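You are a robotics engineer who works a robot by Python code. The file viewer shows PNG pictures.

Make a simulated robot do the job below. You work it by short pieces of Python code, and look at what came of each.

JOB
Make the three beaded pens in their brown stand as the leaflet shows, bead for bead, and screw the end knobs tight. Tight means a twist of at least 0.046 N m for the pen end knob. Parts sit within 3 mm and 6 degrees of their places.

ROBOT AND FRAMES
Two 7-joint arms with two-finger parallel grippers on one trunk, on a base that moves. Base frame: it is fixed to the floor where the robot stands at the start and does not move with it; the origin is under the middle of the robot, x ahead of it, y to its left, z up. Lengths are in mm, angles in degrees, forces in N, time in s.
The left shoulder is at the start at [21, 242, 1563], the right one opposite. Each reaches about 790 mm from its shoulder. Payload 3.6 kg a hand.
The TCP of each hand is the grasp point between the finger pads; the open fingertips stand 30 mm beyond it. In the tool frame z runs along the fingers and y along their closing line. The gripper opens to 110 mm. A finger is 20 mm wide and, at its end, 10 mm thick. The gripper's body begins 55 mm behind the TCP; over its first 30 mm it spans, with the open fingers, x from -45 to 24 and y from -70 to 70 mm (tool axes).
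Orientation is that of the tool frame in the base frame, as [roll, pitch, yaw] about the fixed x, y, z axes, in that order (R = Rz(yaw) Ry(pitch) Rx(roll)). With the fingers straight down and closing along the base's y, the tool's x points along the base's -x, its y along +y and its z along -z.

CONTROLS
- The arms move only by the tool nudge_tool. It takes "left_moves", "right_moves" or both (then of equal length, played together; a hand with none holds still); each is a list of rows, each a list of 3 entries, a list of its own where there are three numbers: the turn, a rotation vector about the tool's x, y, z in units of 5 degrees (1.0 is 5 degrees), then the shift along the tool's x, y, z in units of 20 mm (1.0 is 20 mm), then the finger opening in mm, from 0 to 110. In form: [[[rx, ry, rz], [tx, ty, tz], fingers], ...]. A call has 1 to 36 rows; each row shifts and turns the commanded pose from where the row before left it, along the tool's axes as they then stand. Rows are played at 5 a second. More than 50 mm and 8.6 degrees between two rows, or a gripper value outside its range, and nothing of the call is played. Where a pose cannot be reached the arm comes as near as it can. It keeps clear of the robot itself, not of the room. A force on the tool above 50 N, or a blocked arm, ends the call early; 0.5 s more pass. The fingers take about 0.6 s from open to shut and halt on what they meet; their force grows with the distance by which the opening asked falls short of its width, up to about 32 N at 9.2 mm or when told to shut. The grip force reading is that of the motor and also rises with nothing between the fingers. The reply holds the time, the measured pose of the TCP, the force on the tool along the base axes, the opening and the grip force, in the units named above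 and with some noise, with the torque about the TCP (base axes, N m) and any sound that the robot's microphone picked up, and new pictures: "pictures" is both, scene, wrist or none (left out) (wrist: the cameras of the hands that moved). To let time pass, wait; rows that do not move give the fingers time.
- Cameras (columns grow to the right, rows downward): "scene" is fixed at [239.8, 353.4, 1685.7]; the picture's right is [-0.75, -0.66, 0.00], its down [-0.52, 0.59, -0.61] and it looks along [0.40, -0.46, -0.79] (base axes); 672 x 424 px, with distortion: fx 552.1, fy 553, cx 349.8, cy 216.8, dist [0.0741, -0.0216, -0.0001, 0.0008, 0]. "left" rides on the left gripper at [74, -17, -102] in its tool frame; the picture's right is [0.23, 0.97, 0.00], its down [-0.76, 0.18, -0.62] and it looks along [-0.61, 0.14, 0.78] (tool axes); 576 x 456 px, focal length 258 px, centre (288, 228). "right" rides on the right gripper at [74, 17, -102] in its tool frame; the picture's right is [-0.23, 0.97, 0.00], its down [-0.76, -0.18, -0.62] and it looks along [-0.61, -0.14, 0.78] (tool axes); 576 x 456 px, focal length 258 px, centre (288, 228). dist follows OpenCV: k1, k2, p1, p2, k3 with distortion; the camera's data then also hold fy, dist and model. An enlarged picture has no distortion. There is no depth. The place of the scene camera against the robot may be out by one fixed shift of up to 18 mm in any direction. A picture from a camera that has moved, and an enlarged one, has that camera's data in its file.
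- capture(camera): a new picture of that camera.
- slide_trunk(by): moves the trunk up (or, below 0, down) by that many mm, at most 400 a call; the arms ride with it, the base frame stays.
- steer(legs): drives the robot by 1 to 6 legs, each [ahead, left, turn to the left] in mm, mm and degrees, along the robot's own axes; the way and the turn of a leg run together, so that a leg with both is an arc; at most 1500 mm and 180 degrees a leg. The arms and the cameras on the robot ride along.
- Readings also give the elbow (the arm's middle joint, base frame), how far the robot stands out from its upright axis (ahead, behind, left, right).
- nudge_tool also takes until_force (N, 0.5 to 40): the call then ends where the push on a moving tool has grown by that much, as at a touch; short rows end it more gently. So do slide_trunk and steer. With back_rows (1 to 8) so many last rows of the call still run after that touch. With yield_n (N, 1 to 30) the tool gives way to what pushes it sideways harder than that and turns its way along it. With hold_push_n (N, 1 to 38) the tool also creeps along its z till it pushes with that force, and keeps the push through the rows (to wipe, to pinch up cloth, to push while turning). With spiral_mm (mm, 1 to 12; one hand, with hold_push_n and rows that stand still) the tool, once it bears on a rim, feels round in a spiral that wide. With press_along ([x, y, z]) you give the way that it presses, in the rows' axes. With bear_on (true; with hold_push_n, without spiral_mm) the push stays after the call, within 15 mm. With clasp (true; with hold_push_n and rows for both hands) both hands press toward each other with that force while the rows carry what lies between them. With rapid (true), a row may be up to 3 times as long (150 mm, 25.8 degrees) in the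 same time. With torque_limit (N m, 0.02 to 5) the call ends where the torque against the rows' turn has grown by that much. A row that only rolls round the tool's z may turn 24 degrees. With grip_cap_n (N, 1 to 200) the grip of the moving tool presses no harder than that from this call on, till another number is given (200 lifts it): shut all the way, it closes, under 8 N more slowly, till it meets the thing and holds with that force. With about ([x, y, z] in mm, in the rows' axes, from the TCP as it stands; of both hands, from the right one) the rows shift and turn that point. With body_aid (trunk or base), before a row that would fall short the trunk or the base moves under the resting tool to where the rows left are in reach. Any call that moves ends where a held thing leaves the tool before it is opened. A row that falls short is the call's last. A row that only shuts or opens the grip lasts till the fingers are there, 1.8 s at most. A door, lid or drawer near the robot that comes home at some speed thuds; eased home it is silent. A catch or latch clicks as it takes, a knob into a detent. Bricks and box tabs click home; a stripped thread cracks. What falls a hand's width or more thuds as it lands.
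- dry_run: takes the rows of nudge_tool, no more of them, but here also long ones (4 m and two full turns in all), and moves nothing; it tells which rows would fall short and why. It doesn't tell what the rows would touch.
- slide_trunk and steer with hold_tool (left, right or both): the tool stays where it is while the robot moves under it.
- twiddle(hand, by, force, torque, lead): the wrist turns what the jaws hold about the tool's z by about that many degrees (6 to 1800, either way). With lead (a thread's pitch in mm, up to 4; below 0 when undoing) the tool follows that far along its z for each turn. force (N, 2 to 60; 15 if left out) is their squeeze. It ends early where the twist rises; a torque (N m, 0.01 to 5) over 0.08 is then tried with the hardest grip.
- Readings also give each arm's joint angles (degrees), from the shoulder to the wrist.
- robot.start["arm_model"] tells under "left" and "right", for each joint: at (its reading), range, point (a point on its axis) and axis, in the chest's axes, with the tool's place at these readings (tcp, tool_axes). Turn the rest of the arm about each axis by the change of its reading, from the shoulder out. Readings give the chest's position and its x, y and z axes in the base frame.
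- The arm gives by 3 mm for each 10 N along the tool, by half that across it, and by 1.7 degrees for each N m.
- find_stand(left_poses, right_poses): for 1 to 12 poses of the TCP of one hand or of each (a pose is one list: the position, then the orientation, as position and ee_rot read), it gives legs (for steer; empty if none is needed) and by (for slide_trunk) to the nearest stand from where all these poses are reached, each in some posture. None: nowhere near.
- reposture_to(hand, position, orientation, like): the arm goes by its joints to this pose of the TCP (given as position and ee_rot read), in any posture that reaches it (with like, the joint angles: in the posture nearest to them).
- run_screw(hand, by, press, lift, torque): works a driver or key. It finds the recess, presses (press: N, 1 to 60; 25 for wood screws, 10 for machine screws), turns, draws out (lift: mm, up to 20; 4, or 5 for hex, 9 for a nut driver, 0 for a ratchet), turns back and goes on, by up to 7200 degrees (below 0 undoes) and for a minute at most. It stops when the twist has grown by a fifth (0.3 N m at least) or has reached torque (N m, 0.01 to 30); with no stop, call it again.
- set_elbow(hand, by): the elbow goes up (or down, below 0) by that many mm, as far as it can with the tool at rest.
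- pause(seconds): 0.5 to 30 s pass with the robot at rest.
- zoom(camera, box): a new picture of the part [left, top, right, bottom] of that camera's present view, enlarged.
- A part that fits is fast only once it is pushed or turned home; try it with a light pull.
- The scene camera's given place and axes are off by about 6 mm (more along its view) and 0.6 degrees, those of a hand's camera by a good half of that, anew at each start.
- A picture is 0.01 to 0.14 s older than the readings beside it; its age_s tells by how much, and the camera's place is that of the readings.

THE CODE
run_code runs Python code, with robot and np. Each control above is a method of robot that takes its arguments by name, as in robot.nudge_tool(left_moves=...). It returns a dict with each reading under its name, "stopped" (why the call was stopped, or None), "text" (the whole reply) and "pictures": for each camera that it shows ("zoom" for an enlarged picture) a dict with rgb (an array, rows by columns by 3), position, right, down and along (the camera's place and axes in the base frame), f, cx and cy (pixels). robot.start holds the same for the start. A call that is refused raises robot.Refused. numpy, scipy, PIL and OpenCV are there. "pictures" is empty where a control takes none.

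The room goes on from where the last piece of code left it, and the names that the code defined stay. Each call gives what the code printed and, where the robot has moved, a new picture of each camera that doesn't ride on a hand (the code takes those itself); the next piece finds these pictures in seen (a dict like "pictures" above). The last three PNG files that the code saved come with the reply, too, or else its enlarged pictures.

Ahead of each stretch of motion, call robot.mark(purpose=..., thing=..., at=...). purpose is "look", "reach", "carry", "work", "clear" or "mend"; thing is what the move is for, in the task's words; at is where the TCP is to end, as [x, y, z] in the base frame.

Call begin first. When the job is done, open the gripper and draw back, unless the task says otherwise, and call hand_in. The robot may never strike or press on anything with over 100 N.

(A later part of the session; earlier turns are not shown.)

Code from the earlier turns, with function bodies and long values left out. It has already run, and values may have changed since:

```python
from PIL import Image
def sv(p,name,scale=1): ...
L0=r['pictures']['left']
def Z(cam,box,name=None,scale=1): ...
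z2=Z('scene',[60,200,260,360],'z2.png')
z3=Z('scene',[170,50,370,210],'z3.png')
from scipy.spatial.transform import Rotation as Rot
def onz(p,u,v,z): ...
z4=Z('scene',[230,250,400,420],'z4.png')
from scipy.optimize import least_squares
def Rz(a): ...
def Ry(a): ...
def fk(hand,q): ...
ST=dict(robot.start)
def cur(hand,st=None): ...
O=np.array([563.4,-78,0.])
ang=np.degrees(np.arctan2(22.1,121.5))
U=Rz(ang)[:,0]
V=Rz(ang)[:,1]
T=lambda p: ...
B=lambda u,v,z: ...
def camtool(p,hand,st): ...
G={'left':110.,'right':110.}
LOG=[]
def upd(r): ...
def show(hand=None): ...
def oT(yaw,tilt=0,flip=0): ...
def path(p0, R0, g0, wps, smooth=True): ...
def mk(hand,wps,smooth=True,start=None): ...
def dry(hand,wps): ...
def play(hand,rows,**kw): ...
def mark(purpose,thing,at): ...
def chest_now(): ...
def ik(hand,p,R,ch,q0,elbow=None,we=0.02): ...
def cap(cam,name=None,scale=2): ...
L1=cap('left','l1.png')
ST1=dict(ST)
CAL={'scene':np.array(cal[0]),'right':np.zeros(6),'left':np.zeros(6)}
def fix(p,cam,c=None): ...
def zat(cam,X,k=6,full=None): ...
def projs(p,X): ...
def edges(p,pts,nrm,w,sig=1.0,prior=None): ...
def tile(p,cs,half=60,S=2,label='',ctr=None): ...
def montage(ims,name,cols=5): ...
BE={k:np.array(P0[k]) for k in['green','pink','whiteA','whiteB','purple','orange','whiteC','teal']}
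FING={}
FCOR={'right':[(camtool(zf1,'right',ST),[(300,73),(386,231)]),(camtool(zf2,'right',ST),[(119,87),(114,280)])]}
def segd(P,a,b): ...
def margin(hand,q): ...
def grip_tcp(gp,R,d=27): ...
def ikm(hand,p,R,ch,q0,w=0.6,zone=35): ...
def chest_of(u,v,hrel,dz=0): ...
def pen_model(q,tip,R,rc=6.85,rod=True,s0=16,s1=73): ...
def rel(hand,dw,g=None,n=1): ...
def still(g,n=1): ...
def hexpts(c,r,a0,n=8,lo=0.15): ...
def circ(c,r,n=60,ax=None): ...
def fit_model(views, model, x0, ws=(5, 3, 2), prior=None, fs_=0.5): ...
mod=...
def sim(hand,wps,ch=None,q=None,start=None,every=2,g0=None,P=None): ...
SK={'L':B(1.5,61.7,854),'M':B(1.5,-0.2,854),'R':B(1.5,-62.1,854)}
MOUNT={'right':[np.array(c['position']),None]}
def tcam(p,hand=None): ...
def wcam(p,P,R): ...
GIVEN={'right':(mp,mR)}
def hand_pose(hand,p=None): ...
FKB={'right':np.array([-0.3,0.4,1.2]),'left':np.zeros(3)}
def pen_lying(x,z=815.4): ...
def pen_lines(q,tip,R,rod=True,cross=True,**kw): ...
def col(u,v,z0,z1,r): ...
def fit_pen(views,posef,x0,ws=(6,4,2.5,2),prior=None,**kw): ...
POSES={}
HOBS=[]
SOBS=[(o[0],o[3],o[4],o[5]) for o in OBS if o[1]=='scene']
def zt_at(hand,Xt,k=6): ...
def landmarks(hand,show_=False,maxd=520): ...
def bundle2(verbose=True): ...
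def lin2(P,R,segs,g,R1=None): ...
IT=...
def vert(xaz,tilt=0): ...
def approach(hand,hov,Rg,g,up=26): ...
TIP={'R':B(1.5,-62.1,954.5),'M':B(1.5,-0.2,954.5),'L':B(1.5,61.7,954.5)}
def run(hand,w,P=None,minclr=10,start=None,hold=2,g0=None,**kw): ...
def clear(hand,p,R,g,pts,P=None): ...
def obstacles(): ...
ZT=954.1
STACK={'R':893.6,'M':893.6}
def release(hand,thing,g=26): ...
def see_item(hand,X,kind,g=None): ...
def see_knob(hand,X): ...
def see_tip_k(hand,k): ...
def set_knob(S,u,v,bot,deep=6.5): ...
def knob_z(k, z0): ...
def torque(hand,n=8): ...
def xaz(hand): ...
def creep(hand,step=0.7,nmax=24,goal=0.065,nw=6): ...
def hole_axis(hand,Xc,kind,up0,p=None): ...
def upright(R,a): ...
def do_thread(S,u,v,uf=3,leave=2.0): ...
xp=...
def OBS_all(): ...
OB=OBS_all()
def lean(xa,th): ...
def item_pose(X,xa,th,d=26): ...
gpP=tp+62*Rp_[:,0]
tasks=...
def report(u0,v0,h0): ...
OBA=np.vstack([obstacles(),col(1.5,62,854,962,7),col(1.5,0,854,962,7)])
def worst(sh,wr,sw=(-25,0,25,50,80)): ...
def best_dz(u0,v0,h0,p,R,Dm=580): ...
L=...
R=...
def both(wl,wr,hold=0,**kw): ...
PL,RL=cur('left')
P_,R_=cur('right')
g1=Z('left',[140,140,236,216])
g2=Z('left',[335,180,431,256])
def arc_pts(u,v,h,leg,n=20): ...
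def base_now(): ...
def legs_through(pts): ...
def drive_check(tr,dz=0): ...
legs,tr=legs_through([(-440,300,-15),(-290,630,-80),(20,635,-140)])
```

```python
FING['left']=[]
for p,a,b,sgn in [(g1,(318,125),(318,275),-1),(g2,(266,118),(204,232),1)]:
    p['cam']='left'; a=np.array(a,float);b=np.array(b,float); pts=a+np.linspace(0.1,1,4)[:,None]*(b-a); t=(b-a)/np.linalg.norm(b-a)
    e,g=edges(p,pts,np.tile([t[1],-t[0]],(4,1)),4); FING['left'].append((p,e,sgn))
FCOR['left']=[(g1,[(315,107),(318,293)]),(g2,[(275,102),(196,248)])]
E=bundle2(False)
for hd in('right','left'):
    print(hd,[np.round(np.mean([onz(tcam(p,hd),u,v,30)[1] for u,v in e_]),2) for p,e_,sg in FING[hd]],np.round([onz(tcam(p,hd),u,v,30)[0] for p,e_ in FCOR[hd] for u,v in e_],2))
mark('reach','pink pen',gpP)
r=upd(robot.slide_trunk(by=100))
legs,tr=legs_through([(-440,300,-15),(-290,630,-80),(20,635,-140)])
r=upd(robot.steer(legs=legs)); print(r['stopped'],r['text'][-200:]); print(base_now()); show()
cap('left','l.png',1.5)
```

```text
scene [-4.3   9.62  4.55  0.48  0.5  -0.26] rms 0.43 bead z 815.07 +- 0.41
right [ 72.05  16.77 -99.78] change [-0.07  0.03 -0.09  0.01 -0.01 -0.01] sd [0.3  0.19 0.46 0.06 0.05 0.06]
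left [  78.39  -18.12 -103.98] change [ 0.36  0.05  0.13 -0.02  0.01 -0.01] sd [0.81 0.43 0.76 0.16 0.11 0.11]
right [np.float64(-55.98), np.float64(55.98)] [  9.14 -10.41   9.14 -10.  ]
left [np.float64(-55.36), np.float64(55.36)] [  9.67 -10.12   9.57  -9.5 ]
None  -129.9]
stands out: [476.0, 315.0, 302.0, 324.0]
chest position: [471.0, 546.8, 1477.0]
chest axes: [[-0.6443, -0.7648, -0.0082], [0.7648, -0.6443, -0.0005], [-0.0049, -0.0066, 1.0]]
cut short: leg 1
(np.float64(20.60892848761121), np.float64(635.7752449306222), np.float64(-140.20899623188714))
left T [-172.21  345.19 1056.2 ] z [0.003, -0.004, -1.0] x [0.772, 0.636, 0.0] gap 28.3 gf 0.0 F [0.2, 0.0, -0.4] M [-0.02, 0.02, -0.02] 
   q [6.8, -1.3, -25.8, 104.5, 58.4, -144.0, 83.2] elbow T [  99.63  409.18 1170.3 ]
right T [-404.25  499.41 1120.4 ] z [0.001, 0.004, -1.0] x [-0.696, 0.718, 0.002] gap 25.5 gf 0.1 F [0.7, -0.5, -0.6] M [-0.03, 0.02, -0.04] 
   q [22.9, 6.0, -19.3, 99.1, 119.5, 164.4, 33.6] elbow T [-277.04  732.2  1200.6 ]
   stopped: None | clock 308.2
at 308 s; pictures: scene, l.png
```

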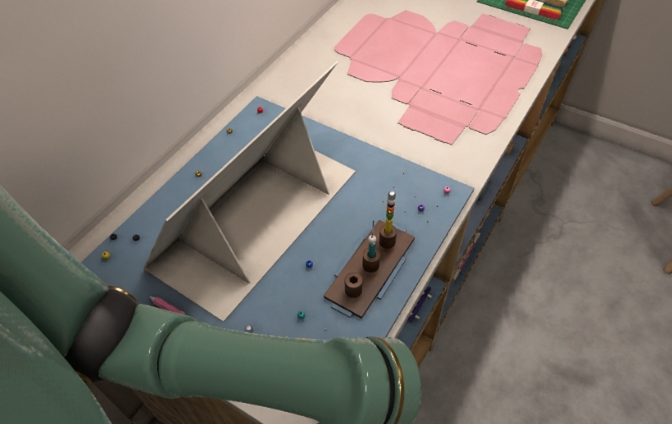

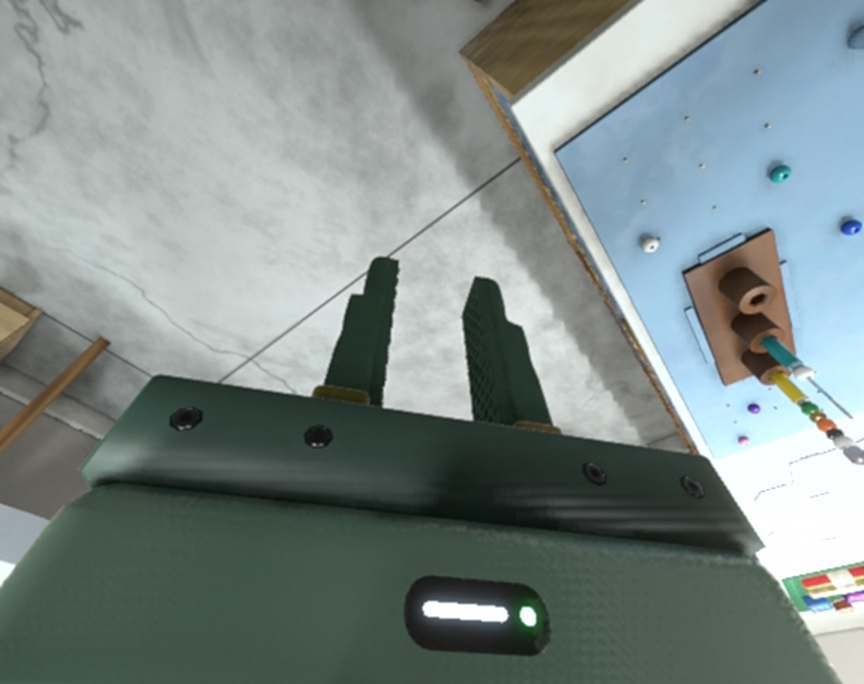

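```python
import inspect
r=upd(robot.pause(seconds=0.5))
print(landmarks('left',maxd=700))
def bundle2(verbose=False):
    nm=sorted({o[0] for o in SOBS}|{o[0] for o in HOBS}); tags=sorted({o[1] for o in HOBS},key=str); hands=['right','left']
    M0={hd:(MOUNT[hd][0].copy(),MOUNT[hd][1].copy()) for hd in hands}; n1=18+6*len(tags)
    def setm(x):
        for i,hd in enumerate(hands): MOUNT[hd]=[M0[hd][0]+x[6+6*i:9+6*i],M0[hd][1]@Rot.from_rotvec(np.radians(x[9+6*i:12+6*i])).as_matrix()]
    def res(x):
        setm(x); e=x[18:n1].reshape(-1,6); X=dict(zip(nm,x[n1:].reshape(-1,3))); r=[]
        PP={t:(POSES[t][0]+e[i,:3],Rot.from_rotvec(np.radians(e[i,3:])).as_matrix()@POSES[t][1]) for i,t in enumerate(tags)}
        for k,p,u,v in SOBS: r+=list((projs(fix(p,'scene',x[:6]),X[k])[0]-[u,v])/0.3)
        for k,t,p,u,v in HOBS: r+=list((projs(wcam(p,*PP[t]),X[k])[0]-[u,v])/0.5)
        r+=list(x[:3]/12)+list(x[3:6]/0.5)+list((e[:,:3]/0.45).ravel())+list((e[:,3:]/0.08).ravel()); gp_={};xs={}
        for hd in hands:
            r+=list((MOUNT[hd][0]-GIVEN[hd][0])/2.5)+list(Rot.from_matrix(GIVEN[hd][1].T@MOUNT[hd][1]).as_rotvec(degrees=True)/0.3)
            ys={sg:np.mean([onz(tcam(p,hd),u,v,30)[1] for u,v in e_]) for p,e_,sg in FING[hd]}; gp_[hd]=ys[1]-ys[-1]
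            xs[hd]=np.mean([onz(tcam(p,hd),u,v,30)[0] for p,e_ in FCOR[hd] for u,v in e_]); r+=[(ys[1]+ys[-1])/2/0.1]
        r+=[(gp_['right']-111.5)/0.8,(gp_['right']-gp_['left'])/0.12,xs['right']/0.7,(xs['right']-xs['left'])/0.15]
        zs=np.array([X[k][2] for k in nm]); r+=list((zs-zs.mean())/0.05)+[(zs.mean()-815.3)/0.15]
        return np.array(r)
    s=least_squares(res,np.r_[CAL['scene'],np.zeros(n1-6),np.array([BE[k] for k in nm]).ravel()],loss='soft_l1',max_nfev=25)
    setm(s.x); CAL['scene']=s.x[:6]
    for k,X in zip(nm,s.x[n1:].reshape(-1,3)): BE[k]=X
    sd=np.sqrt(np.diag(np.linalg.pinv(s.jac.T@s.jac))); no=2*(len(SOBS)+len(HOBS))
    print('scene',s.x[:6],'rms',np.sqrt(np.mean(s.fun[:no]**2)).round(2))
    for i,hd in enumerate(hands): print(hd,MOUNT[hd][0],'change',s.x[6+6*i:12+6*i],'sd',sd[6+6*i:12+6*i])
    e=s.x[18:n1].reshape(-1,6)
    for t,ee in zip(tags,e):
        if verbose and t[0]=='left': print('  ',t,ee)
    return dict(zip(tags,e))
E=bundle2(True); print([T(x) for x in hand_pose('left')[2]])
OB=OBS_all(); TH=28
Rg=oT(xp[2]+180,TH,180); pg=grip_tcp(gpP,Rg,24.6); hov=pg+[0,0,17]
w=[(B(95,285,950),oT(8,20,180),28),(hov+Rz(ang)@[-14,0,16],Rg,28,30),(hov,Rg,28,10)]
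print(dry('left',w+[(pg,Rg,28)])); q=sim('left',w+[(pg,Rg,28)],P=OB)
Rp=Rz(ang+90)@Ry(90)@Rz(-ang-xp[2]-180)@Rg; hovp=grip_tcp(SK['L']+[0,0,73],Rp,24.6)
w2=[(pg+Rz(ang)@[-10,3,32],None,0,18),(B(110,262,935),oT(40,0,180),0),(hovp+[0,0,5]+25*V,Rp,0),(hovp,Rp,0,12),(hovp-[0,0,49],Rp,0)]
q=sim('left',w2,q=q,start=(pg,Rg),g0=12,P=OB,every=3)
```

```text
4
scene [-3.68  9.94  4.94  0.48  0.52 -0.3 ] rms 0.4
right [ 72.01  16.78 -99.76] change [-0.05  0.    0.02  0.   -0.01  0.02] sd [0.3  0.19 0.34 0.06 0.05 0.06]
left [  78.88  -18.56 -105.21] change [ 0.48 -0.44 -1.23 -0.09  0.05  0.07] sd [0.37 0.24 0.39 0.08 0.07 0.07]
   ('left', '0') [-0.25 -0.05 -0.48  0.05  0.08 -0.03]
   ('left', 'A') [ 0.03  0.19  0.1   0.03 -0.03  0.04]
   ('left', 308.8) [-0.12 -0.11 -0.37 -0.01  0.06 -0.02]
[array([-172.58,  345.36, 1056.2 ]), array([-170.64,  346.82, 1056.59]), array([-168.95,  341.92, 1056.18])]
(17, 'every row is in reach')
0 [-173.  345. 1056.] q [   8.   -0.  -27.  104.   59. -144.   84.] err 0.0 elb [ 100.  406. 1172.] wr [-173.  346. 1246.] clr (339, 175)
2 [-134.  337. 1041.] q [   4.    5.  -26.  107.   64. -144.   81.] err 0.0 elb [ 133.  393. 1169.] wr [-144.  334. 1231.] clr (308, 149)
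4 [ -57.  319. 1010.] q [  -2.   16.  -25.  110.   69. -140.   70.] err 0.0 elb [ 198.  369. 1175.] wr [ -85.  311. 1198.] clr (237, 118)
6 [ 20. 302. 980.] q [  -9.   26.  -24.  110.   68. -131.   55.] err 0.0 elb [ 255.  350. 1193.] wr [ -27.  292. 1164.] clr (164, 88)
8 [ 92. 286. 949.] q [ -14.   34.  -24.  106.   64. -120.   40.] err 0.0 elb [ 298.  335. 1216.] wr [  29.  277. 1128.] clr (94, 72)
10 [142. 274. 920.] q [ -17.   38.  -25.  100.   59. -110.   30.] err 0.0 elb [ 317.  329. 1229.] wr [  68.  268. 1094.] clr (58, 49)
12 [189. 263. 890.] q [ -19.   40.  -27.   93.   54. -100.   22.] err 0.0 elb [ 326.  325. 1237.] wr [ 106.  260. 1060.] clr (38, 21)
14 [223. 256. 866.] q [-19.  41. -29.  85.  50. -92.  15.] err 0.0 elb [ 327.  324. 1238.] wr [ 134.  255. 1034.] clr (28, 2)
16 [233. 255. 842.] q [-17.  39. -30.  78.  47. -86.  12.] err 0.0 elb [ 318.  328. 1230.] wr [ 144.  255. 1010.] clr (28, 1)
17 [234. 255. 837.] q [-17.  38. -31.  77.  46. -85.  11.] err 0.0 elb [ 314.  329. 1228.] wr [ 145.  255. 1005.] clr (29, 2)
0 [234. 255. 837.] q [-17.  38. -31.  77.  46. -85.  11.] err 0.0 elb [ 314.  329. 1228.] wr [ 145.  255. 1005.] clr (29, 2)
3 [219. 258. 869.] q [-20.  41. -28.  87.  50. -92.  17.] err 0.0 elb [ 331.  325. 1240.] wr [ 134.  256. 1039.] clr (32, 3)
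6 [166. 260. 903.] q [-25.  41. -19.  99.  54. -89.  31.] err 0.0 elb [ 347.  333. 1249.] wr [ 121.  252. 1087.] clr (43, 22)
9 [111. 258. 933.] q [-29.  37. -11. 108.  49. -83.  45.] err 0.0 elb [ 354.  359. 1245.] wr [ 111.  262. 1123.] clr (45, 51)
12 [ 76. 214. 938.] q [-29.  28.  -7. 108.  24. -72.  56.] err 0.0 elb [ 337.  396. 1223.] wr [  96.  275. 1117.] clr (66, 64)
15 [ 43. 167. 940.] q [-24.  17.  -5. 100.  -7. -61.  71.] err 0.0 elb [ 292.  431. 1194.] wr [  65.  285. 1088.] clr (99, 83)
18 [ 11. 121. 943.] q [-14.   8.  -3.  85. -42. -55.  99.] err 0.0 elb [ 225.  438. 1172.] wr [  18.  280. 1046.] clr (68, 111)
21 [  2.  86. 925.] q [ -6.   8.  -4.  71. -54. -53. 115.] err 0.0 elb [ 191.  409. 1168.] wr [   2.  254. 1014.] clr (48, 103)
23 [  1.  83. 890.] q [ -1.   8.  -7.  57. -61. -51. 127.] err 0.0 elb [ 170.  391. 1169.] wr [  2. 251. 979.] clr (13, 97)
at 309 s; pictures: scene, 555_zoom.png, 556_zoom.png, 557_zoom.png
```

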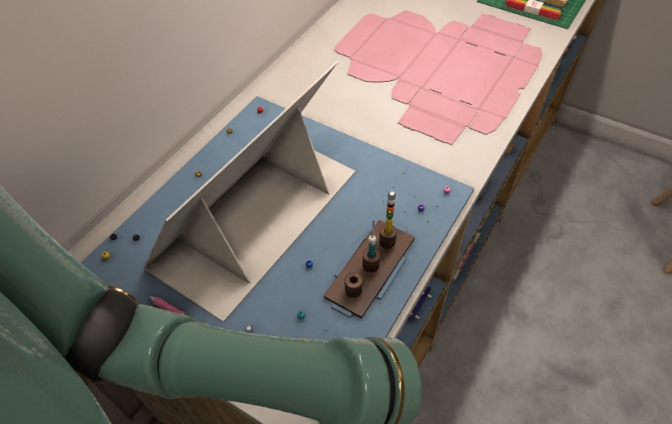

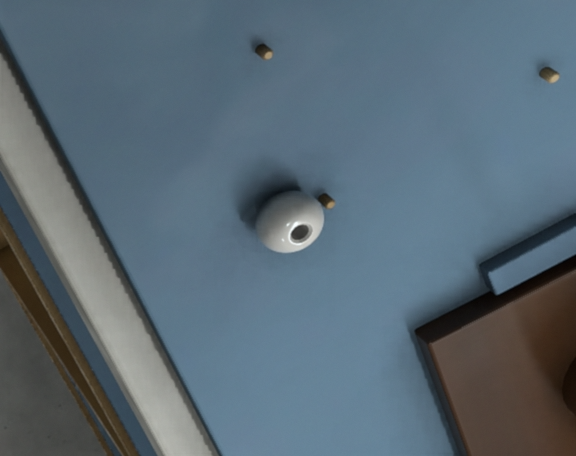

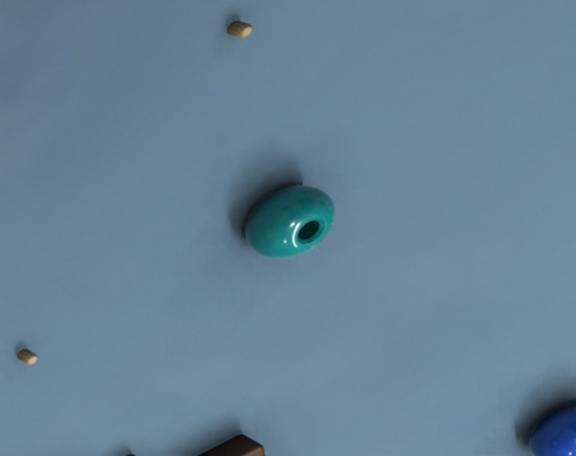

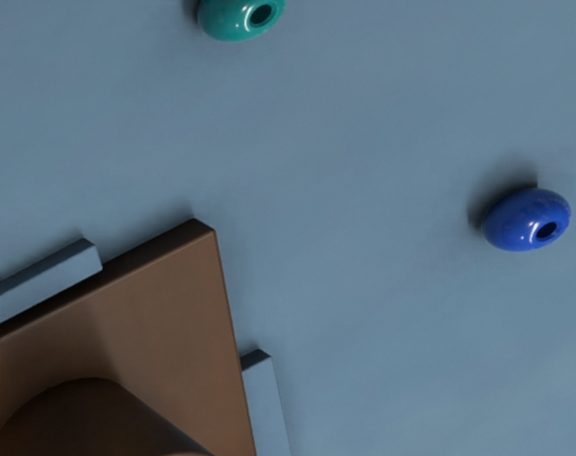

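```python
CT={'left':[camtool(L0,'left',robot.start),camtool(L1,'left',ST1)]}
def note_mount(hand='left'):
    c=camtool(cap(hand),hand,ST); CT[hand].append(c)
    GIVEN[hand]=(np.mean([c['position'] for c in CT[hand]],0),Rot.from_matrix([np.array([c['right'],c['down'],c['along']]).T for c in CT[hand]]).mean().as_matrix())
    return c['position']
print(note_mount())
def fkerr(hand,l):
    ch=(np.array(l['chest position']),np.array(l['chest axes']).T); x,R,_=fk(hand,l[hand+'_joint angles']); return x-ch[1].T@(np.array(l[hand+'_position'])-ch[0])
for hd in('left','right'):
    ee=np.array([fkerr(hd,l) for l in LOG if 'chest position' in l]); print(hd,ee.mean(0),ee.std(0),ee[-1])
_lm=landmarks
def landmarks(hand,**kw):
    n=_lm(hand,**kw); Image.new('RGB',(8,8)).save('m.png'); return n
mark('reach','pink pen',pg)
r=run('left',[(B(105,283,940),oT(6,22,180),28)],hold=0); show('left'); print(note_mount())
def swivel(hand,p,R,els,g=24):
    q=np.array(ST[hand+'_joint angles'])
    for el in els:
        q1,e,pts=ik(hand,p,R,chest_now(),q,elbow=B(*el),we=0.1); print('  ',q1.round(0),round(e,1),pts[3].round(0),clear(hand,p,R,g,pts,OB))
swivel('left',pg,Rg,[(300,380,1200),(260,420,1180),(200,450,1170),(150,450,1170)])
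q=sim('left',w[1:]+[(pg,Rg,28)],P=OB)
```

```text
[  74.57  -14.57 -100.48]
left [ 0.17  0.04 -0.13] [0.47 0.71 0.73] [-2.36  0.11  0.37]
right [ 0.25 -0.41  0.21] [0.86 0.7  1.02] [-0.92 -1.28  1.35]
(9, 'every row is in reach') {'n': 9, 'clr': [84, 67], 'margin': 20, 'err': np.float64(0.0), 'dq': 8, 'elb_z': 1169, 'elb_u': 300, 'q': array([ -14.,   35.,  -26.,  104.,   63., -119.,   37.])}
left T [105.71 281.63 940.2 ] z [0.371, 0.039, -0.928] x [0.923, 0.097, 0.373] gap 28.3 gf 0.0 F [-0.1, -0.9, 0.0] M [-0.03, 0.01, 0.03] 
   q [-16.0, 33.1, -22.5, 104.5, 61.8, -120.7, 35.4] elbow T [ 300.57  342.64 1212.1 ]
   stopped: None | clock 311.1
[ 74.68 -15.68 -98.34]
   [-22.  26. -11.  76.  35. -89.  -1.] 0.1 [ 307.  384. 1207.] (29, 19)
   [-22.  13.   7.  76.  22. -90. -15.] 0.4 [ 277.  436. 1188.] (29, 34)
   [-17.  -2.  29.  76.   4. -85. -35.] 0.5 [ 214.  480. 1173.] (29, 44)
   [ -9. -13.  48.  76. -11. -77. -52.] 0.6 [ 154.  492. 1170.] (29, 46)
0 [106. 282. 940.] q [ -16.   33.  -23.  104.   62. -120.   35.] err 0.0 elb [ 299.  343. 1214.] wr [  35.  274. 1116.] clr (82, 69)
2 [128. 277. 927.] q [ -17.   35.  -23.  101.   59. -115.   31.] err 0.0 elb [ 308.  340. 1220.] wr [  54.  270. 1101.] clr (66, 58)
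4 [172. 266. 899.] q [ -19.   38.  -24.   95.   54. -105.   23.] err 0.0 elb [ 322.  334. 1230.] wr [  91.  263. 1071.] clr (45, 33)
6 [213. 257. 874.] q [-20.  39. -26.  88.  50. -96.  16.] err 0.0 elb [ 327.  331. 1235.] wr [ 125.  256. 1042.] clr (30, 8)
8 [230. 255. 854.] q [-19.  39. -27.  82.  47. -90.  12.] err 0.0 elb [ 324.  332. 1233.] wr [ 141.  255. 1022.] clr (27, 2)
10 [234. 255. 837.] q [-17.  37. -29.  77.  45. -85.  10.] err 0.0 elb [ 314.  334. 1226.] wr [ 145.  255. 1005.] clr (29, 4)
at 311 s; pictures: scene
```

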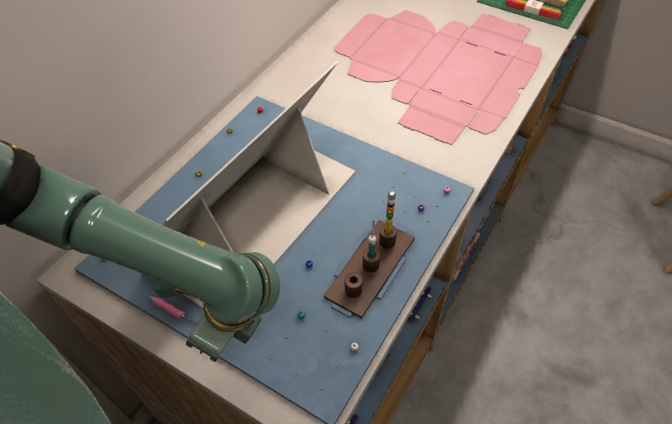

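```python
def hand_pose(hand,p=None):
    P1,R1=cur(hand); ch=chest_now(); x,R,_=fk(hand,ST[hand+'_joint angles']); P2=ch[1]@x+ch[0]-FKB[hand]
    p=p or cap(hand); Mw=np.array([p['right'],p['down'],p['along']]).T; R3=Mw@GIVEN[hand][1].T
    R=Rot.from_matrix([R1,R3]).mean().as_matrix(); P3=p['position']-R@GIVEN[hand][0]
    w=(0.55,0.32,0.13) if hand=='left' else (0.45,0.3,0.25)
    return w[0]*P1+w[1]*P2+w[2]*P3,R,(P1,P2,P3)
FKB['right']=np.array([0,0,0.3])
r=upd(robot.set_elbow(hand='left',by=-42)); print(r['stopped']); show('left')
w=[(hov+Rz(ang)@[-16,0,16],Rg,28,30),(hov,Rg,28,10)]
print(dry('left',w+[(pg,Rg,28)])); q=sim('left',w+[(pg,Rg,28)],P=OB,every=3)
```

```text
None
left T [106.23 281.74 940.1 ] z [0.372, 0.043, -0.927] x [0.922, 0.098, 0.375] gap 28.3 gf 0.0 F [-0.5, 0.4, -0.3] M [0.02, -0.02, 0.02] 
   q [-20.6, 2.0, 6.5, 104.5, 34.8, -125.8, 4.6] elbow T [ 233.37  479.48 1175.6 ]
   stopped: None | clock 312.5
(10, 'every row is in reach')
0 [106. 282. 940.] q [ -20.    2.    6.  104.   35. -126.    5.] err 0.0 elb [ 234.  476. 1177.] wr [  36.  274. 1116.] clr (82, 113)
3 [151. 271. 912.] q [ -23.    9.    5.   98.   35. -116.    1.] err 0.0 elb [ 267.  455. 1185.] wr [  72.  266. 1085.] clr (54, 78)
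6 [213. 257. 872.] q [ -25.   17.    2.   87.   32. -102.   -6.] err 0.0 elb [ 297.  429. 1197.] wr [ 125.  256. 1040.] clr (29, 32)
9 [233. 255. 842.] q [-23.  19.  -0.  78.  29. -92.  -8.] err 0.0 elb [ 296.  416. 1197.] wr [ 144.  255. 1010.] clr (28, 27)
10 [234. 255. 837.] q [-23.  19.  -1.  77.  28. -90.  -9.] err 0.0 elb [ 294.  414. 1196.] wr [ 145.  255. 1005.] clr (29, 28)
at 312 s; pictures: scene
```

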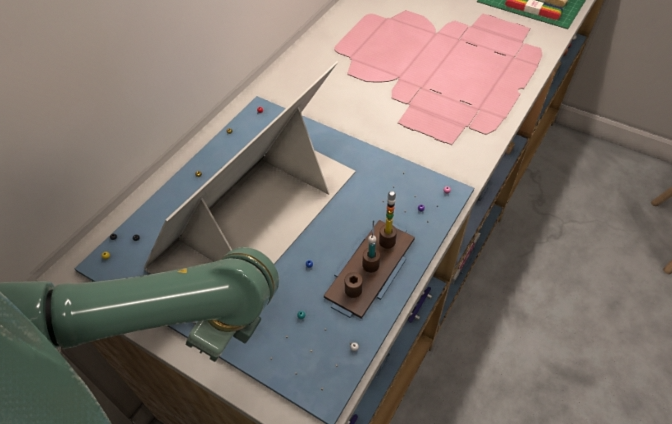

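```python
DP=29.3; pg=grip_tcp(gpP,Rg,DP); hov=pg+[0,0,15]
w=[(hov+Rz(ang)@[-16,0,16],Rg,28,30),(hov,Rg,28,10)]
r=run('left',w,minclr=20); show('left'); note_mount()
P_,R_,al=hand_pose('left'); print([T(x) for x in al])
pr=zt_at('left',R_.T@(gpP-P_),k=3); q=wcam(pr,P_,R_)
xp2,e=fit_pen([(pr,q)],lambda x:pen_lying(x,815.1),xp,ws=(10,6,3,2),rod=False); print(xp,xp2,e)
tile(pr,[projs(q,np.vstack(pen_lines(q,*pen_lying(xp2,815.1)))),projs(q,[pen_lying(xp2,815.1)[0]])],228,2,ctr=(288,228)).save('m.png')
```

```text
(9, 'every row is in reach') {'n': 9, 'clr': [27, 24], 'margin': 25, 'err': np.float64(0.0), 'dq': 5, 'elb_z': 1177, 'elb_u': 302, 'q': array([-25.,  19.,   1.,  83.,  30., -95.,  -8.])}
left T [231.36 255.52 854.2 ] z [0.471, -0.003, -0.882] x [0.882, 0.001, 0.471] gap 28.3 gf 0.0 F [-0.1, 1.1, 0.5] M [-0.01, -0.01, -0.01] 
   q [-25.2, 18.2, 1.5, 82.7, 29.3, -95.1, -7.9] elbow T [ 298.79  424.48 1195.  ]
   stopped: None | clock 314.7
[array([231.36, 255.52, 854.2 ]), array([232.33, 257.77, 855.08]), array([231.87, 254.88, 854.37])]
[ 307.62  255.4  -179.92] [ 308.04  256.83 -179.89] 0.3160370827202258
at 315 s; pictures: scene, m.png
```

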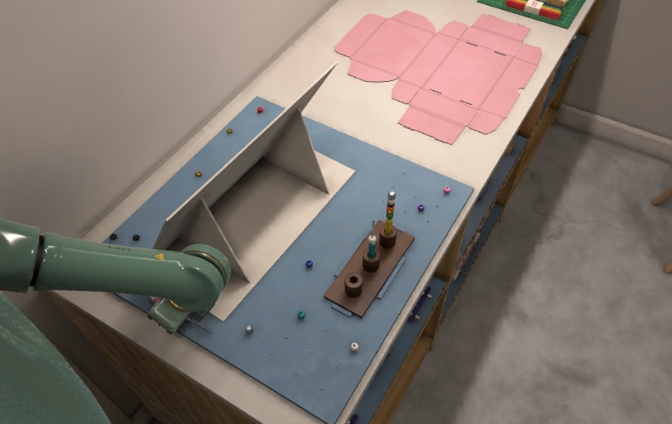

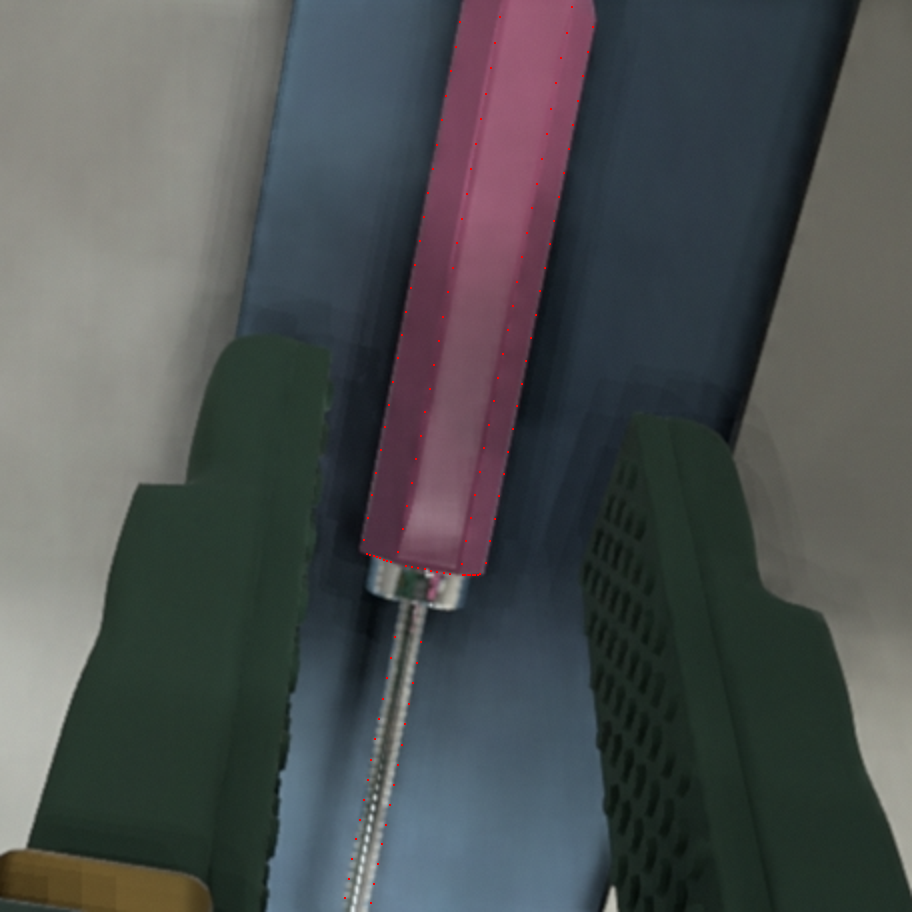

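```python
tp,Rp_=pen_lying(xp2,815.1); gp=tp+62*Rp_[:,0]; Rg=oT(xp2[2]+180,TH,180); pg=grip_tcp(gp,Rg,DP)
r=play('left',lin2(P_,R_,[(pg+[0,0,2.5],5),(pg-[0,0,4],0.8)],26,Rg),until_force=2.5); show('left')
P_,R_,al=hand_pose('left'); print([T(x) for x in al],T(pg)); note_mount()
print('corner z',(P_+R_@[-10,0,30])[2])
pr=zt_at('left',np.array([0,0,29.]),k=3); q=wcam(pr,P_,R_)
xp3,e=fit_pen([(pr,q)],lambda x:pen_lying(x,815.1),xp2,ws=(10,6,3,2),rod=False); print(xp3,e)
t3,R3=pen_lying(xp3,815.1); gt=R_.T@(t3+62*R3[:,0]-P_); print('grip point in tool',gt,'axis',(R_.T@R3[:,0]).round(4).tolist())
assert ST['stopped'] and abs(gt[1])<1.5
r=play('left',rel('left',np.array([0,0,1.0])+gt[1]*R_[:,1],g=24)+still(0,3),grip_cap_n=20); show('left')
pr2=zt_at('left',np.array([10,0,33.]),k=2.5); sv(pr2,'m.png',1.5)
```

```text
STOP stopped in row 11 (left hand): the force on the tool changed by as much as was asked; the commanded pose now lies on the row's line, as far along as the tool got
left T [231.01 256.4  841.  ] z [0.468, 0.003, -0.884] x [0.884, -0.002, 0.468] gap 25.2 gf 0.0 F [0.7, -0.5, 0.9] M [-0.01, 0.02, -0.04] 
   q [-23.4, 18.4, 0.2, 78.3, 28.5, -91.7, -8.9] elbow T [ 295.27  416.89 1194.3 ]
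   stopped: stopped in row 11 (left hand): the force on the tool changed by as much as was asked; the commanded pose now lies on the row's line, as far along as the tool got | clock 317.5
[array([231.01, 256.4 , 841.  ]), array([232.49, 258.19, 841.1 ]), array([231.16, 254.25, 840.24])] [232.29 256.68 840.97]
corner z 809.7365737611882
[ 307.63  256.78 -179.94] 0.2866100030546101
grip point in tool [ 0.42  0.06 29.44] axis [-0.8841, 0.0007, -0.4673]
left T [231.99 255.61 840.8 ] z [0.469, 0.003, -0.883] x [0.883, -0.002, 0.469] gap 12.8 gf 18.9 F [-0.5, 0.6, 2.2] M [0.02, 0.01, -0.02] 
   q [-23.4, 18.4, 0.3, 78.6, 28.6, -92.2, -8.8] elbow T [ 295.27  416.89 1194.3 ]
   stopped: None | clock 319.0
at 319 s; pictures: scene, m.png
```

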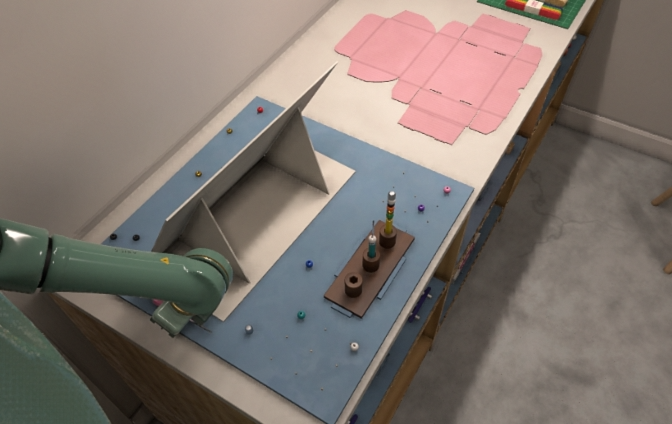

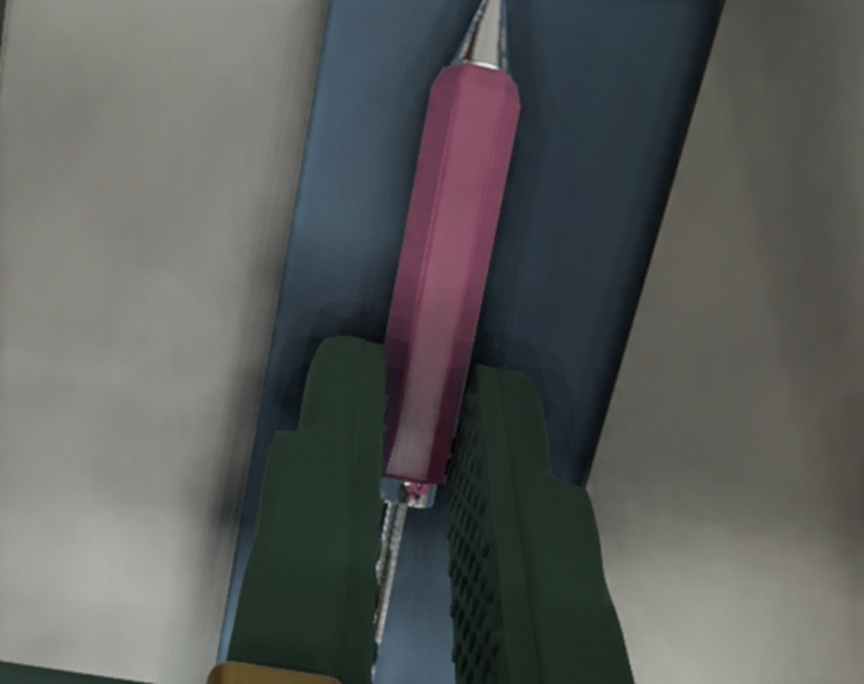

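```python
ps=zat('scene',SK['L']); qs=fix(ps,'scene')
x,e=fit_model([(ps,qs)],mod,[1.0,61.7,0,8.7,15.6,853.6],ws=(4,2.5,2,1.5),prior=lambda x:[(x[5]-853.6)*100]); print('socket L',x,e); SK['L']=B(x[0],x[1],853.6)
Rp=Rz(ang+90+x[2])@Ry(90)@Rz(-ang-xp3[2]-180)@R_; gtool=np.array([0.42,0,29.6])
hovp=SK['L']+[0,0,62+11]-Rp@gtool; P_,R_=cur('left')
w2=[(P_+Rz(ang)@[-12,4,30],None,0,18),(B(105,262,935),oT(40,2,180),0),(hovp+[0,0,6]+28*V,Rp,0),(hovp,Rp,0,12)]
Ps,Q,_=path(P_,R_,0,w2); tl=R_.T@(t3-P_); rl=R_.T@(t3+139*R3[:,0]-P_)
pen_c=min(segd(OBA[np.linalg.norm(OBA[:,:2]-[1.5,62],axis=1)>8],T(p_+q_@tl),T(p_+q_@rl))-7 for p_,q_ in zip(Ps[:-3],Q[:-3])); print('pen clearance',pen_c,[T(p_+q_@tl).round(0).tolist() for p_,q_ in list(zip(Ps,Q))[2::3]])
print(dry('left',w2+[(hovp-[0,0,50],Rp,0,10)])); assert pen_c>2
mark('carry','pink pen',hovp-[0,0,49]); r=run('left',w2,minclr=18,g0=13); show('left'); note_mount()
P_,R_,al=hand_pose('left'); print([T(x) for x in al])
Rpen_t=cur('left',LOG[-2])[1].T@R3
ps=zat('scene',SK['L']+[0,0,30],k=6); qs=fix(ps,'scene'); tip_t=gtool-62*Rpen_t[:,0]
pr=zt_at('left',(R_.T@(SK['L']-P_)+tip_t+25*Rpen_t[:,0])/2,k=3); q=wcam(pr,P_,R_); tip0=P_+R_@tip_t; Rpen0=R_@Rpen_t
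print('expected tip - socket',T(tip0)-T(SK['L']),'axis',T(Rpen0[:,0]+O).round(4).tolist())
montage([tile(ps,[projs(qs,np.vstack([l for _,l in pen_model(qs,tip0,Rpen0)])),projs(qs,[tip0]),projs(qs,np.vstack(hexpts(SK['L'],8.72,0)))],200,2,ctr=(336,212)),
 tile(pr,[projs(q,np.vstack([l for _,l in pen_model(q,tip0,Rpen0)])),np.vstack([projs(q,circ(SK['L'],15.5,60)),projs(q,[tip0])]),projs(q,np.vstack(hexpts(SK['L'],8.72,0)))],200,2,ctr=(288,200))],'m.png',2)
```

```text
socket L [  2.3   61.93  -1.12   8.63  15.63 853.6 ] 0.13864028645009951
pen clearance 11.319608546468675 [[300.0, 259.0, 831.0], [246.0, 278.0, 857.0], [169.0, 295.0, 873.0], [111.0, 257.0, 869.0], [65.0, 195.0, 863.0], [22.0, 127.0, 866.0], [1.0, 74.0, 868.0]]
(27, 'every row is in reach')
(22, 'every row is in reach') {'n': 22, 'clr': [28, 28], 'margin': 16, 'err': np.float64(0.0), 'dq': 18, 'elb_z': 1166, 'elb_u': 298, 'q': array([ -8.,  -1.,   9.,  77., -61., -42., 101.])}
left T [  2.57  89.59 943.2 ] z [-0.022, -0.885, -0.465] x [0.011, 0.465, -0.885] gap 12.8 gf 19.3 F [-0.1, -0.2, 0.0] M [0.0, 0.02, -0.01] 
   q [-9.1, -2.6, 10.6, 78.0, -62.8, -41.0, 100.0] elbow T [ 173.73  454.45 1165.4 ]
   stopped: None | clock 324.6
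[array([  2.57,  89.59, 943.2 ]), array([  4.04,  92.65, 943.31]), array([  2.9 ,  90.76, 942.19])]
expected tip - socket [ 0.01  2.39 13.4 ] axis [0.0022, 0.0061, 1.0]
at 325 s; pictures: scene, m.png
```

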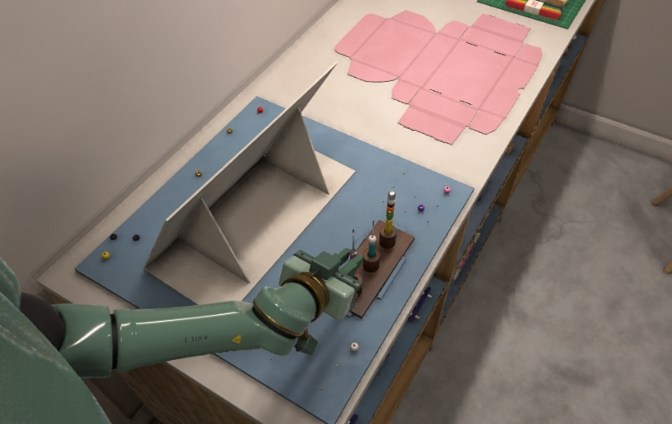

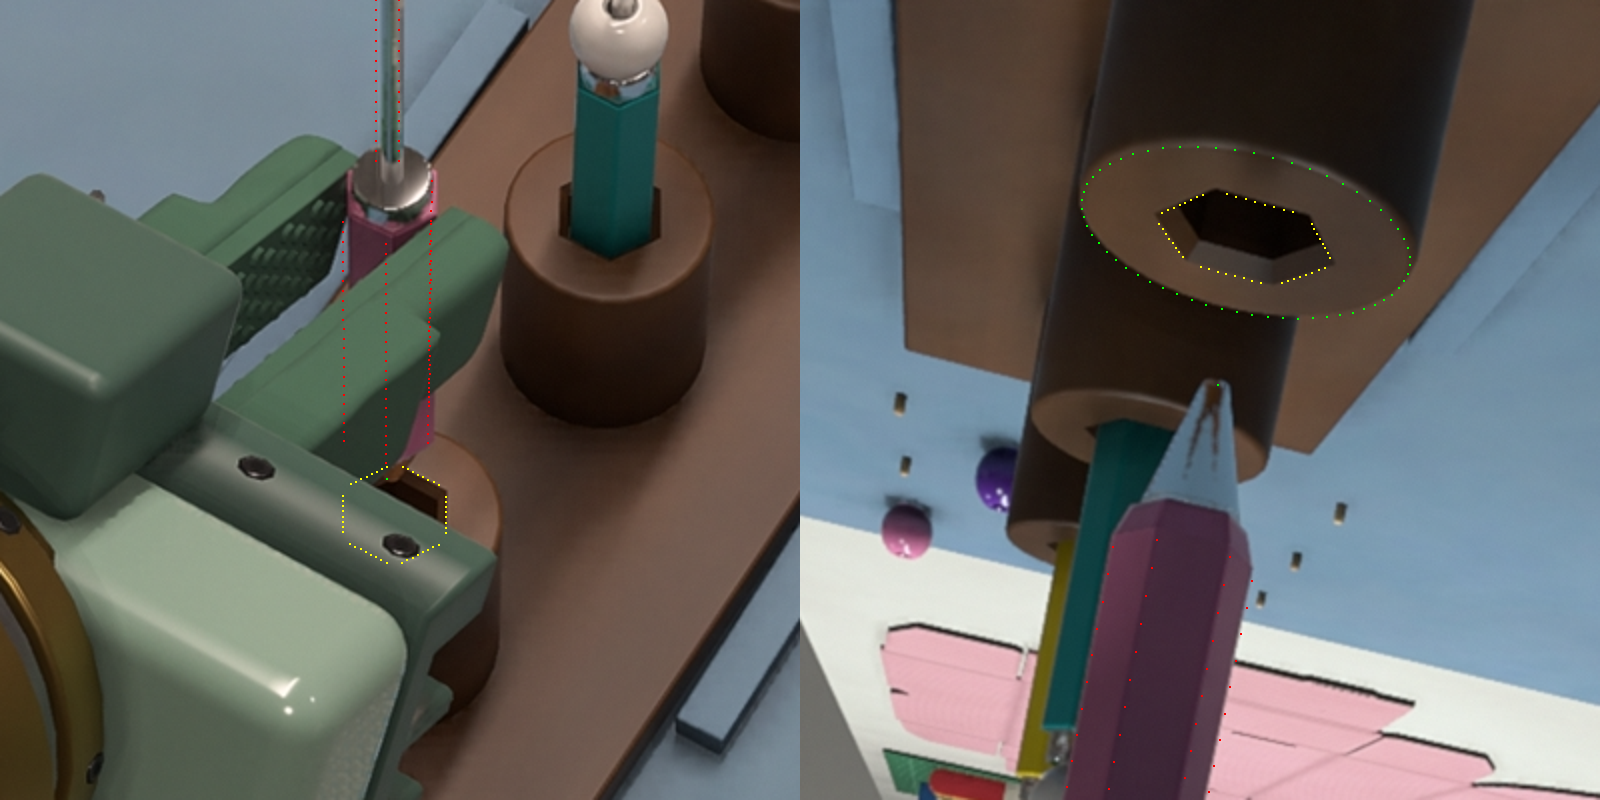

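```python
d=0.25*U-1.4*V
rows=rel('left',d+[0,0,-12],n=2)+rel('left',[0,0,-35],n=7)+rel('left',[0,0,-10],n=5)
r=play('left',rows,until_force=6); show('left'); note_mount()
print('depth',P_[2]-hand_pose('left')[0][2])
ps=zat('scene',SK['L']+[0,-30,50],k=5); sv(ps,'s.png',1.3)
```

```text
STOP stopped in row 13 (left hand): the force on the tool changed by as much as was asked; the commanded pose now lies on the row's line, as far along as the tool got
left T [  3.58  87.88 893.6 ] z [-0.02, -0.887, -0.462] x [0.011, 0.462, -0.887] gap 12.8 gf 18.4 F [1.4, 1.5, 2.0] M [0.0, 0.02, 0.01] 
   q [-3.3, 0.5, 7.7, 60.2, -76.6, -41.1, 120.4] elbow T [ 157.98  424.28 1163.3 ]
   stopped: stopped in row 13 (left hand): the force on the tool changed by as much as was asked; the commanded pose now lies on the row's line, as far along as the tool got | clock 327.7
depth 49.44583537361268
at 328 s; pictures: scene, s.png
```

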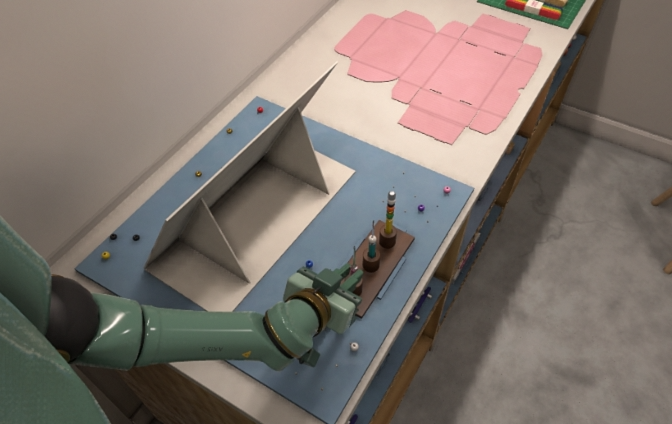

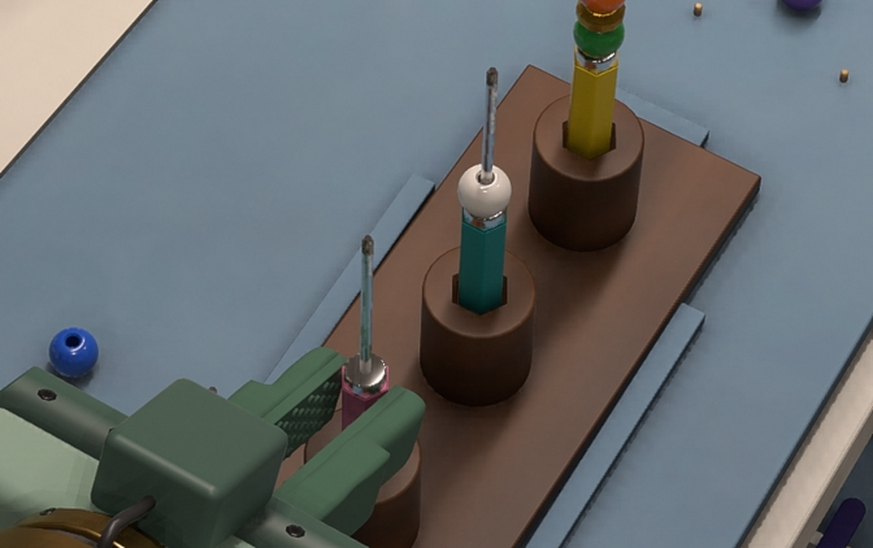

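```python
STACK['L']=893.6; OB=OBS_all()
Z2=fix(z2,'scene'); Z3=fix(z3,'scene'); Z4=fix(z4,'scene')
IT.update(gold2=onz(Z3,228,213,812.7),gold3=onz(Z3,146,327,812.7),black2=onz(Z2,212,96,812.7),black3=onz(Z2,270,99,812.7),knob2=onz(Z4,170.5,198,815.7))
print({k:T(IT[k]).round(1).tolist() for k in('gold2','gold3','black2','black3','knob2')})
P_,R_=cur('left'); Rg=lean(125,8); tg=np.array([5,0,28.0]); pg=IT['black3']-Rg@tg; hov=pg+[0,0,6]
w=[(P_-24*R_[:,2],None,26,20),(B(70,250,925),lean(95,28),26),(B(220,305,925),lean(105,8),26),(B(370,260,905),lean(120,8),26)]+approach('left',hov,Rg,26,24)
G['left']=26; print(dry('left',w)); q=sim('left',w,P=OB); G['left']=0
HELD=tg; R1=lean(125,8); hv=TIP['M']+[0,0,22]-R1@tg
w2=[(pg+[0,0,18],None,0,14),(B(365,265,905),lean(120,8),0),(B(215,305,935),lean(115,8),0),(B(70,220,1010),R1,0),(hv+B(10,45,10)-O,R1,0),(hv,R1,0,15),(hv-[0,0,62],R1,0)]
q=sim('left',w2,q=q,start=(pg,Rg),g0=13,P=OB)
```

```text
{'gold2': [448.8, -150.4, 812.7], 'gold3': [425.0, -14.9, 812.7], 'black2': [459.9, 191.5, 812.7], 'black3': [421.6, 172.0, 812.7], 'knob2': [118.4, 218.0, 815.7]}
(21, 'every row is in reach')
0 [  4.  88. 894.] q [ -3.   1.   7.  59. -76. -41. 121.] err 0.0 elb [ 157.  422. 1165.] wr [  7. 256. 981.] clr (5, 92)
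2 [  7. 108. 902.] q [ -7.  -1.   7.  67. -71. -42. 114.] err 0.0 elb [ 169.  444. 1165.] wr [ 10. 274. 993.] clr (13, 110)
4 [ 29. 163. 912.] q [-18.  -2.   5.  86. -41. -49.  92.] err 0.0 elb [ 208.  488. 1173.] wr [  28.  307. 1036.] clr (66, 138)
6 [ 60. 224. 921.] q [-27.  -2.   4. 101. -15. -63.  82.] err 0.0 elb [ 245.  518. 1188.] wr [  53.  331. 1078.] clr (106, 129)
8 [118. 268. 925.] q [-36.   1.   7. 110.   6. -72.  79.] err 0.0 elb [ 291.  534. 1211.] wr [ 109.  337. 1102.] clr (66, 88)
10 [199. 294. 924.] q [-46.   6.  15. 112.  26. -72.  76.] err 0.0 elb [ 343.  537. 1245.] wr [ 191.  331. 1111.] clr (50, 51)
12 [281. 287. 917.] q [-51.   8.  24. 106.  38. -66.  70.] err 0.0 elb [ 368.  533. 1265.] wr [ 272.  311. 1105.] clr (13, 44)
14 [359. 257. 904.] q [-49.  11.  34.  93.  49. -61.  60.] err 0.0 elb [ 374.  512. 1263.] wr [ 346.  280. 1092.] clr (25, 67)
16 [407. 198. 881.] q [-40.  20.  37.  73.  56. -58.  52.] err 0.0 elb [ 370.  448. 1246.] wr [ 392.  220. 1069.] clr (42, 70)
18 [422. 171. 864.] q [-34.  25.  37.  60.  59. -55.  46.] err 0.0 elb [ 358.  410. 1237.] wr [ 407.  193. 1052.] clr (29, 56)
20 [422. 171. 849.] q [-31.  25.  36.  54.  59. -52.  42.] err 0.0 elb [ 349.  400. 1231.] wr [ 407.  193. 1037.] clr (29, 56)
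21 [422. 171. 847.] q [-30.  25.  36.  53.  59. -51.  42.] err 0.0 elb [ 348.  398. 1231.] wr [ 407.  193. 1035.] clr (29, 56)
0 [422. 171. 841.] q [-29.  26.  35.  51.  59. -50.  40.] err 0.0 elb [ 344.  393. 1228.] wr [ 407.  193. 1029.] clr (29, 56)
2 [419. 177. 855.] q [-33.  24.  36.  58.  58. -53.  45.] err 0.0 elb [ 354.  411. 1234.] wr [ 404.  199. 1043.] clr (33, 60)
4 [388. 228. 887.] q [-43.  14.  38.  81.  52. -60.  54.] err 0.0 elb [ 366.  483. 1247.] wr [ 374.  250. 1075.] clr (35, 72)
6 [327. 274. 912.] q [-46.   3.  37. 100.  44. -68.  60.] err 0.0 elb [ 343.  545. 1248.] wr [ 315.  298. 1100.] clr (22, 56)
8 [246. 295. 929.] q [-44.  -4.  30. 111.  35. -77.  69.] err 0.0 elb [ 311.  570. 1239.] wr [ 234.  319. 1118.] clr (22, 41)
10 [172. 280. 957.] q [-38.  -5.  24. 118.  32. -92.  84.] err 0.0 elb [ 283.  555. 1216.] wr [ 160.  303. 1145.] clr (36, 38)
12 [104. 240. 992.] q [ -24.   -4.   21.  120.   34. -111.   99.] err 0.0 elb [ 233.  514. 1184.] wr [  90.  262. 1180.] clr (45, 81)
14 [  56.  179. 1011.] q [ -10.   -1.   21.  112.   38. -123.  106.] err 0.0 elb [ 184.  451. 1166.] wr [  41.  201. 1199.] clr (86, 118)
16 [  29.   97. 1013.] q [   4.    6.   22.   96.   39. -121.  105.] err 0.0 elb [ 153.  371. 1172.] wr [  14.  119. 1201.] clr (42, 94)
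18 [  10.   36. 1012.] q [  14.   13.   19.   80.   38. -115.  102.] err 0.0 elb [ 133.  312. 1192.] wr [  -5.   58. 1200.] clr (32, 99)
20 [   3.    8. 1002.] q [  19.   16.   17.   69.   36. -108.   99.] err 0.0 elb [ 126.  284. 1206.] wr [ -12.   30. 1190.] clr (17, 106)
22 [  1.  -1. 953.] q [ 23.  19.  12.  53.  32. -92.  94.] err 0.0 elb [ 120.  266. 1218.] wr [ -14.   21. 1141.] clr (0, 80)
23 [  1.  -1. 943.] q [ 24.  19.  11.  50.  31. -88.  92.] err 0.0 elb [ 117.  263. 1221.] wr [ -14.   21. 1131.] clr (0, 69)
at 328 s; pictures: scene
```

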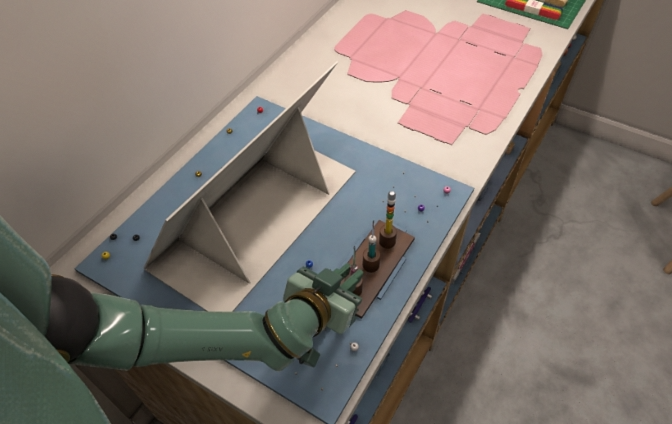

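```python
release('left','pink pen')
OUT=[(B(215,318,925),lean(105,8),26),(B(345,292,908),lean(118,8),26)]
w=[(P_-24*R_[:,2],None,26,20),(B(70,250,925),lean(95,28),26)]+OUT+approach('left',hov,Rg,26,24)
mark('reach','black bead',pg); r=run('left',w,minclr=5); show('left'); note_mount()
print(landmarks('left'))
Xt,ok,im1=see_item('left',IT['black3'],'disc')
ps=zat('scene',SK['M']+[0,0,60],k=4); qs=fix(ps,'scene')
montage([im1,tile(ps,[projs(qs,[[*SK[k][:2],ZT] for k in'LM'])],200,1,ctr=(336,212))],'m.png',2); cap('left','l.png',1.5)
```

```text
(21, 'every row is in reach') {'n': 21, 'clr': [6, 56], 'margin': 13, 'err': np.float64(0.0), 'dq': 17, 'elb_z': 1165, 'elb_u': 372, 'q': array([-31.,  25.,  36.,  53.,  59., -51.,  42.])}
left T [421.56 172.44 846.2 ] z [0.073, -0.113, -0.991] x [-0.571, 0.81, -0.134] gap 25.8 gf 0.0 F [-0.1, 0.9, -1.2] M [0.01, 0.02, 0.0] 
   q [-32.8, 28.1, 29.2, 53.1, 63.0, -47.7, 43.8] elbow T [ 357.91  392.99 1239.8 ]
   stopped: None | clock 332.9
0
item [421.26 172.71 812.7 ] tool [ 4.91 -0.66 33.12] by size dz -2.5 ok 0.89 z [846.2, 846.4, 845.6]
at 333 s; pictures: scene, m.png, l.png
```

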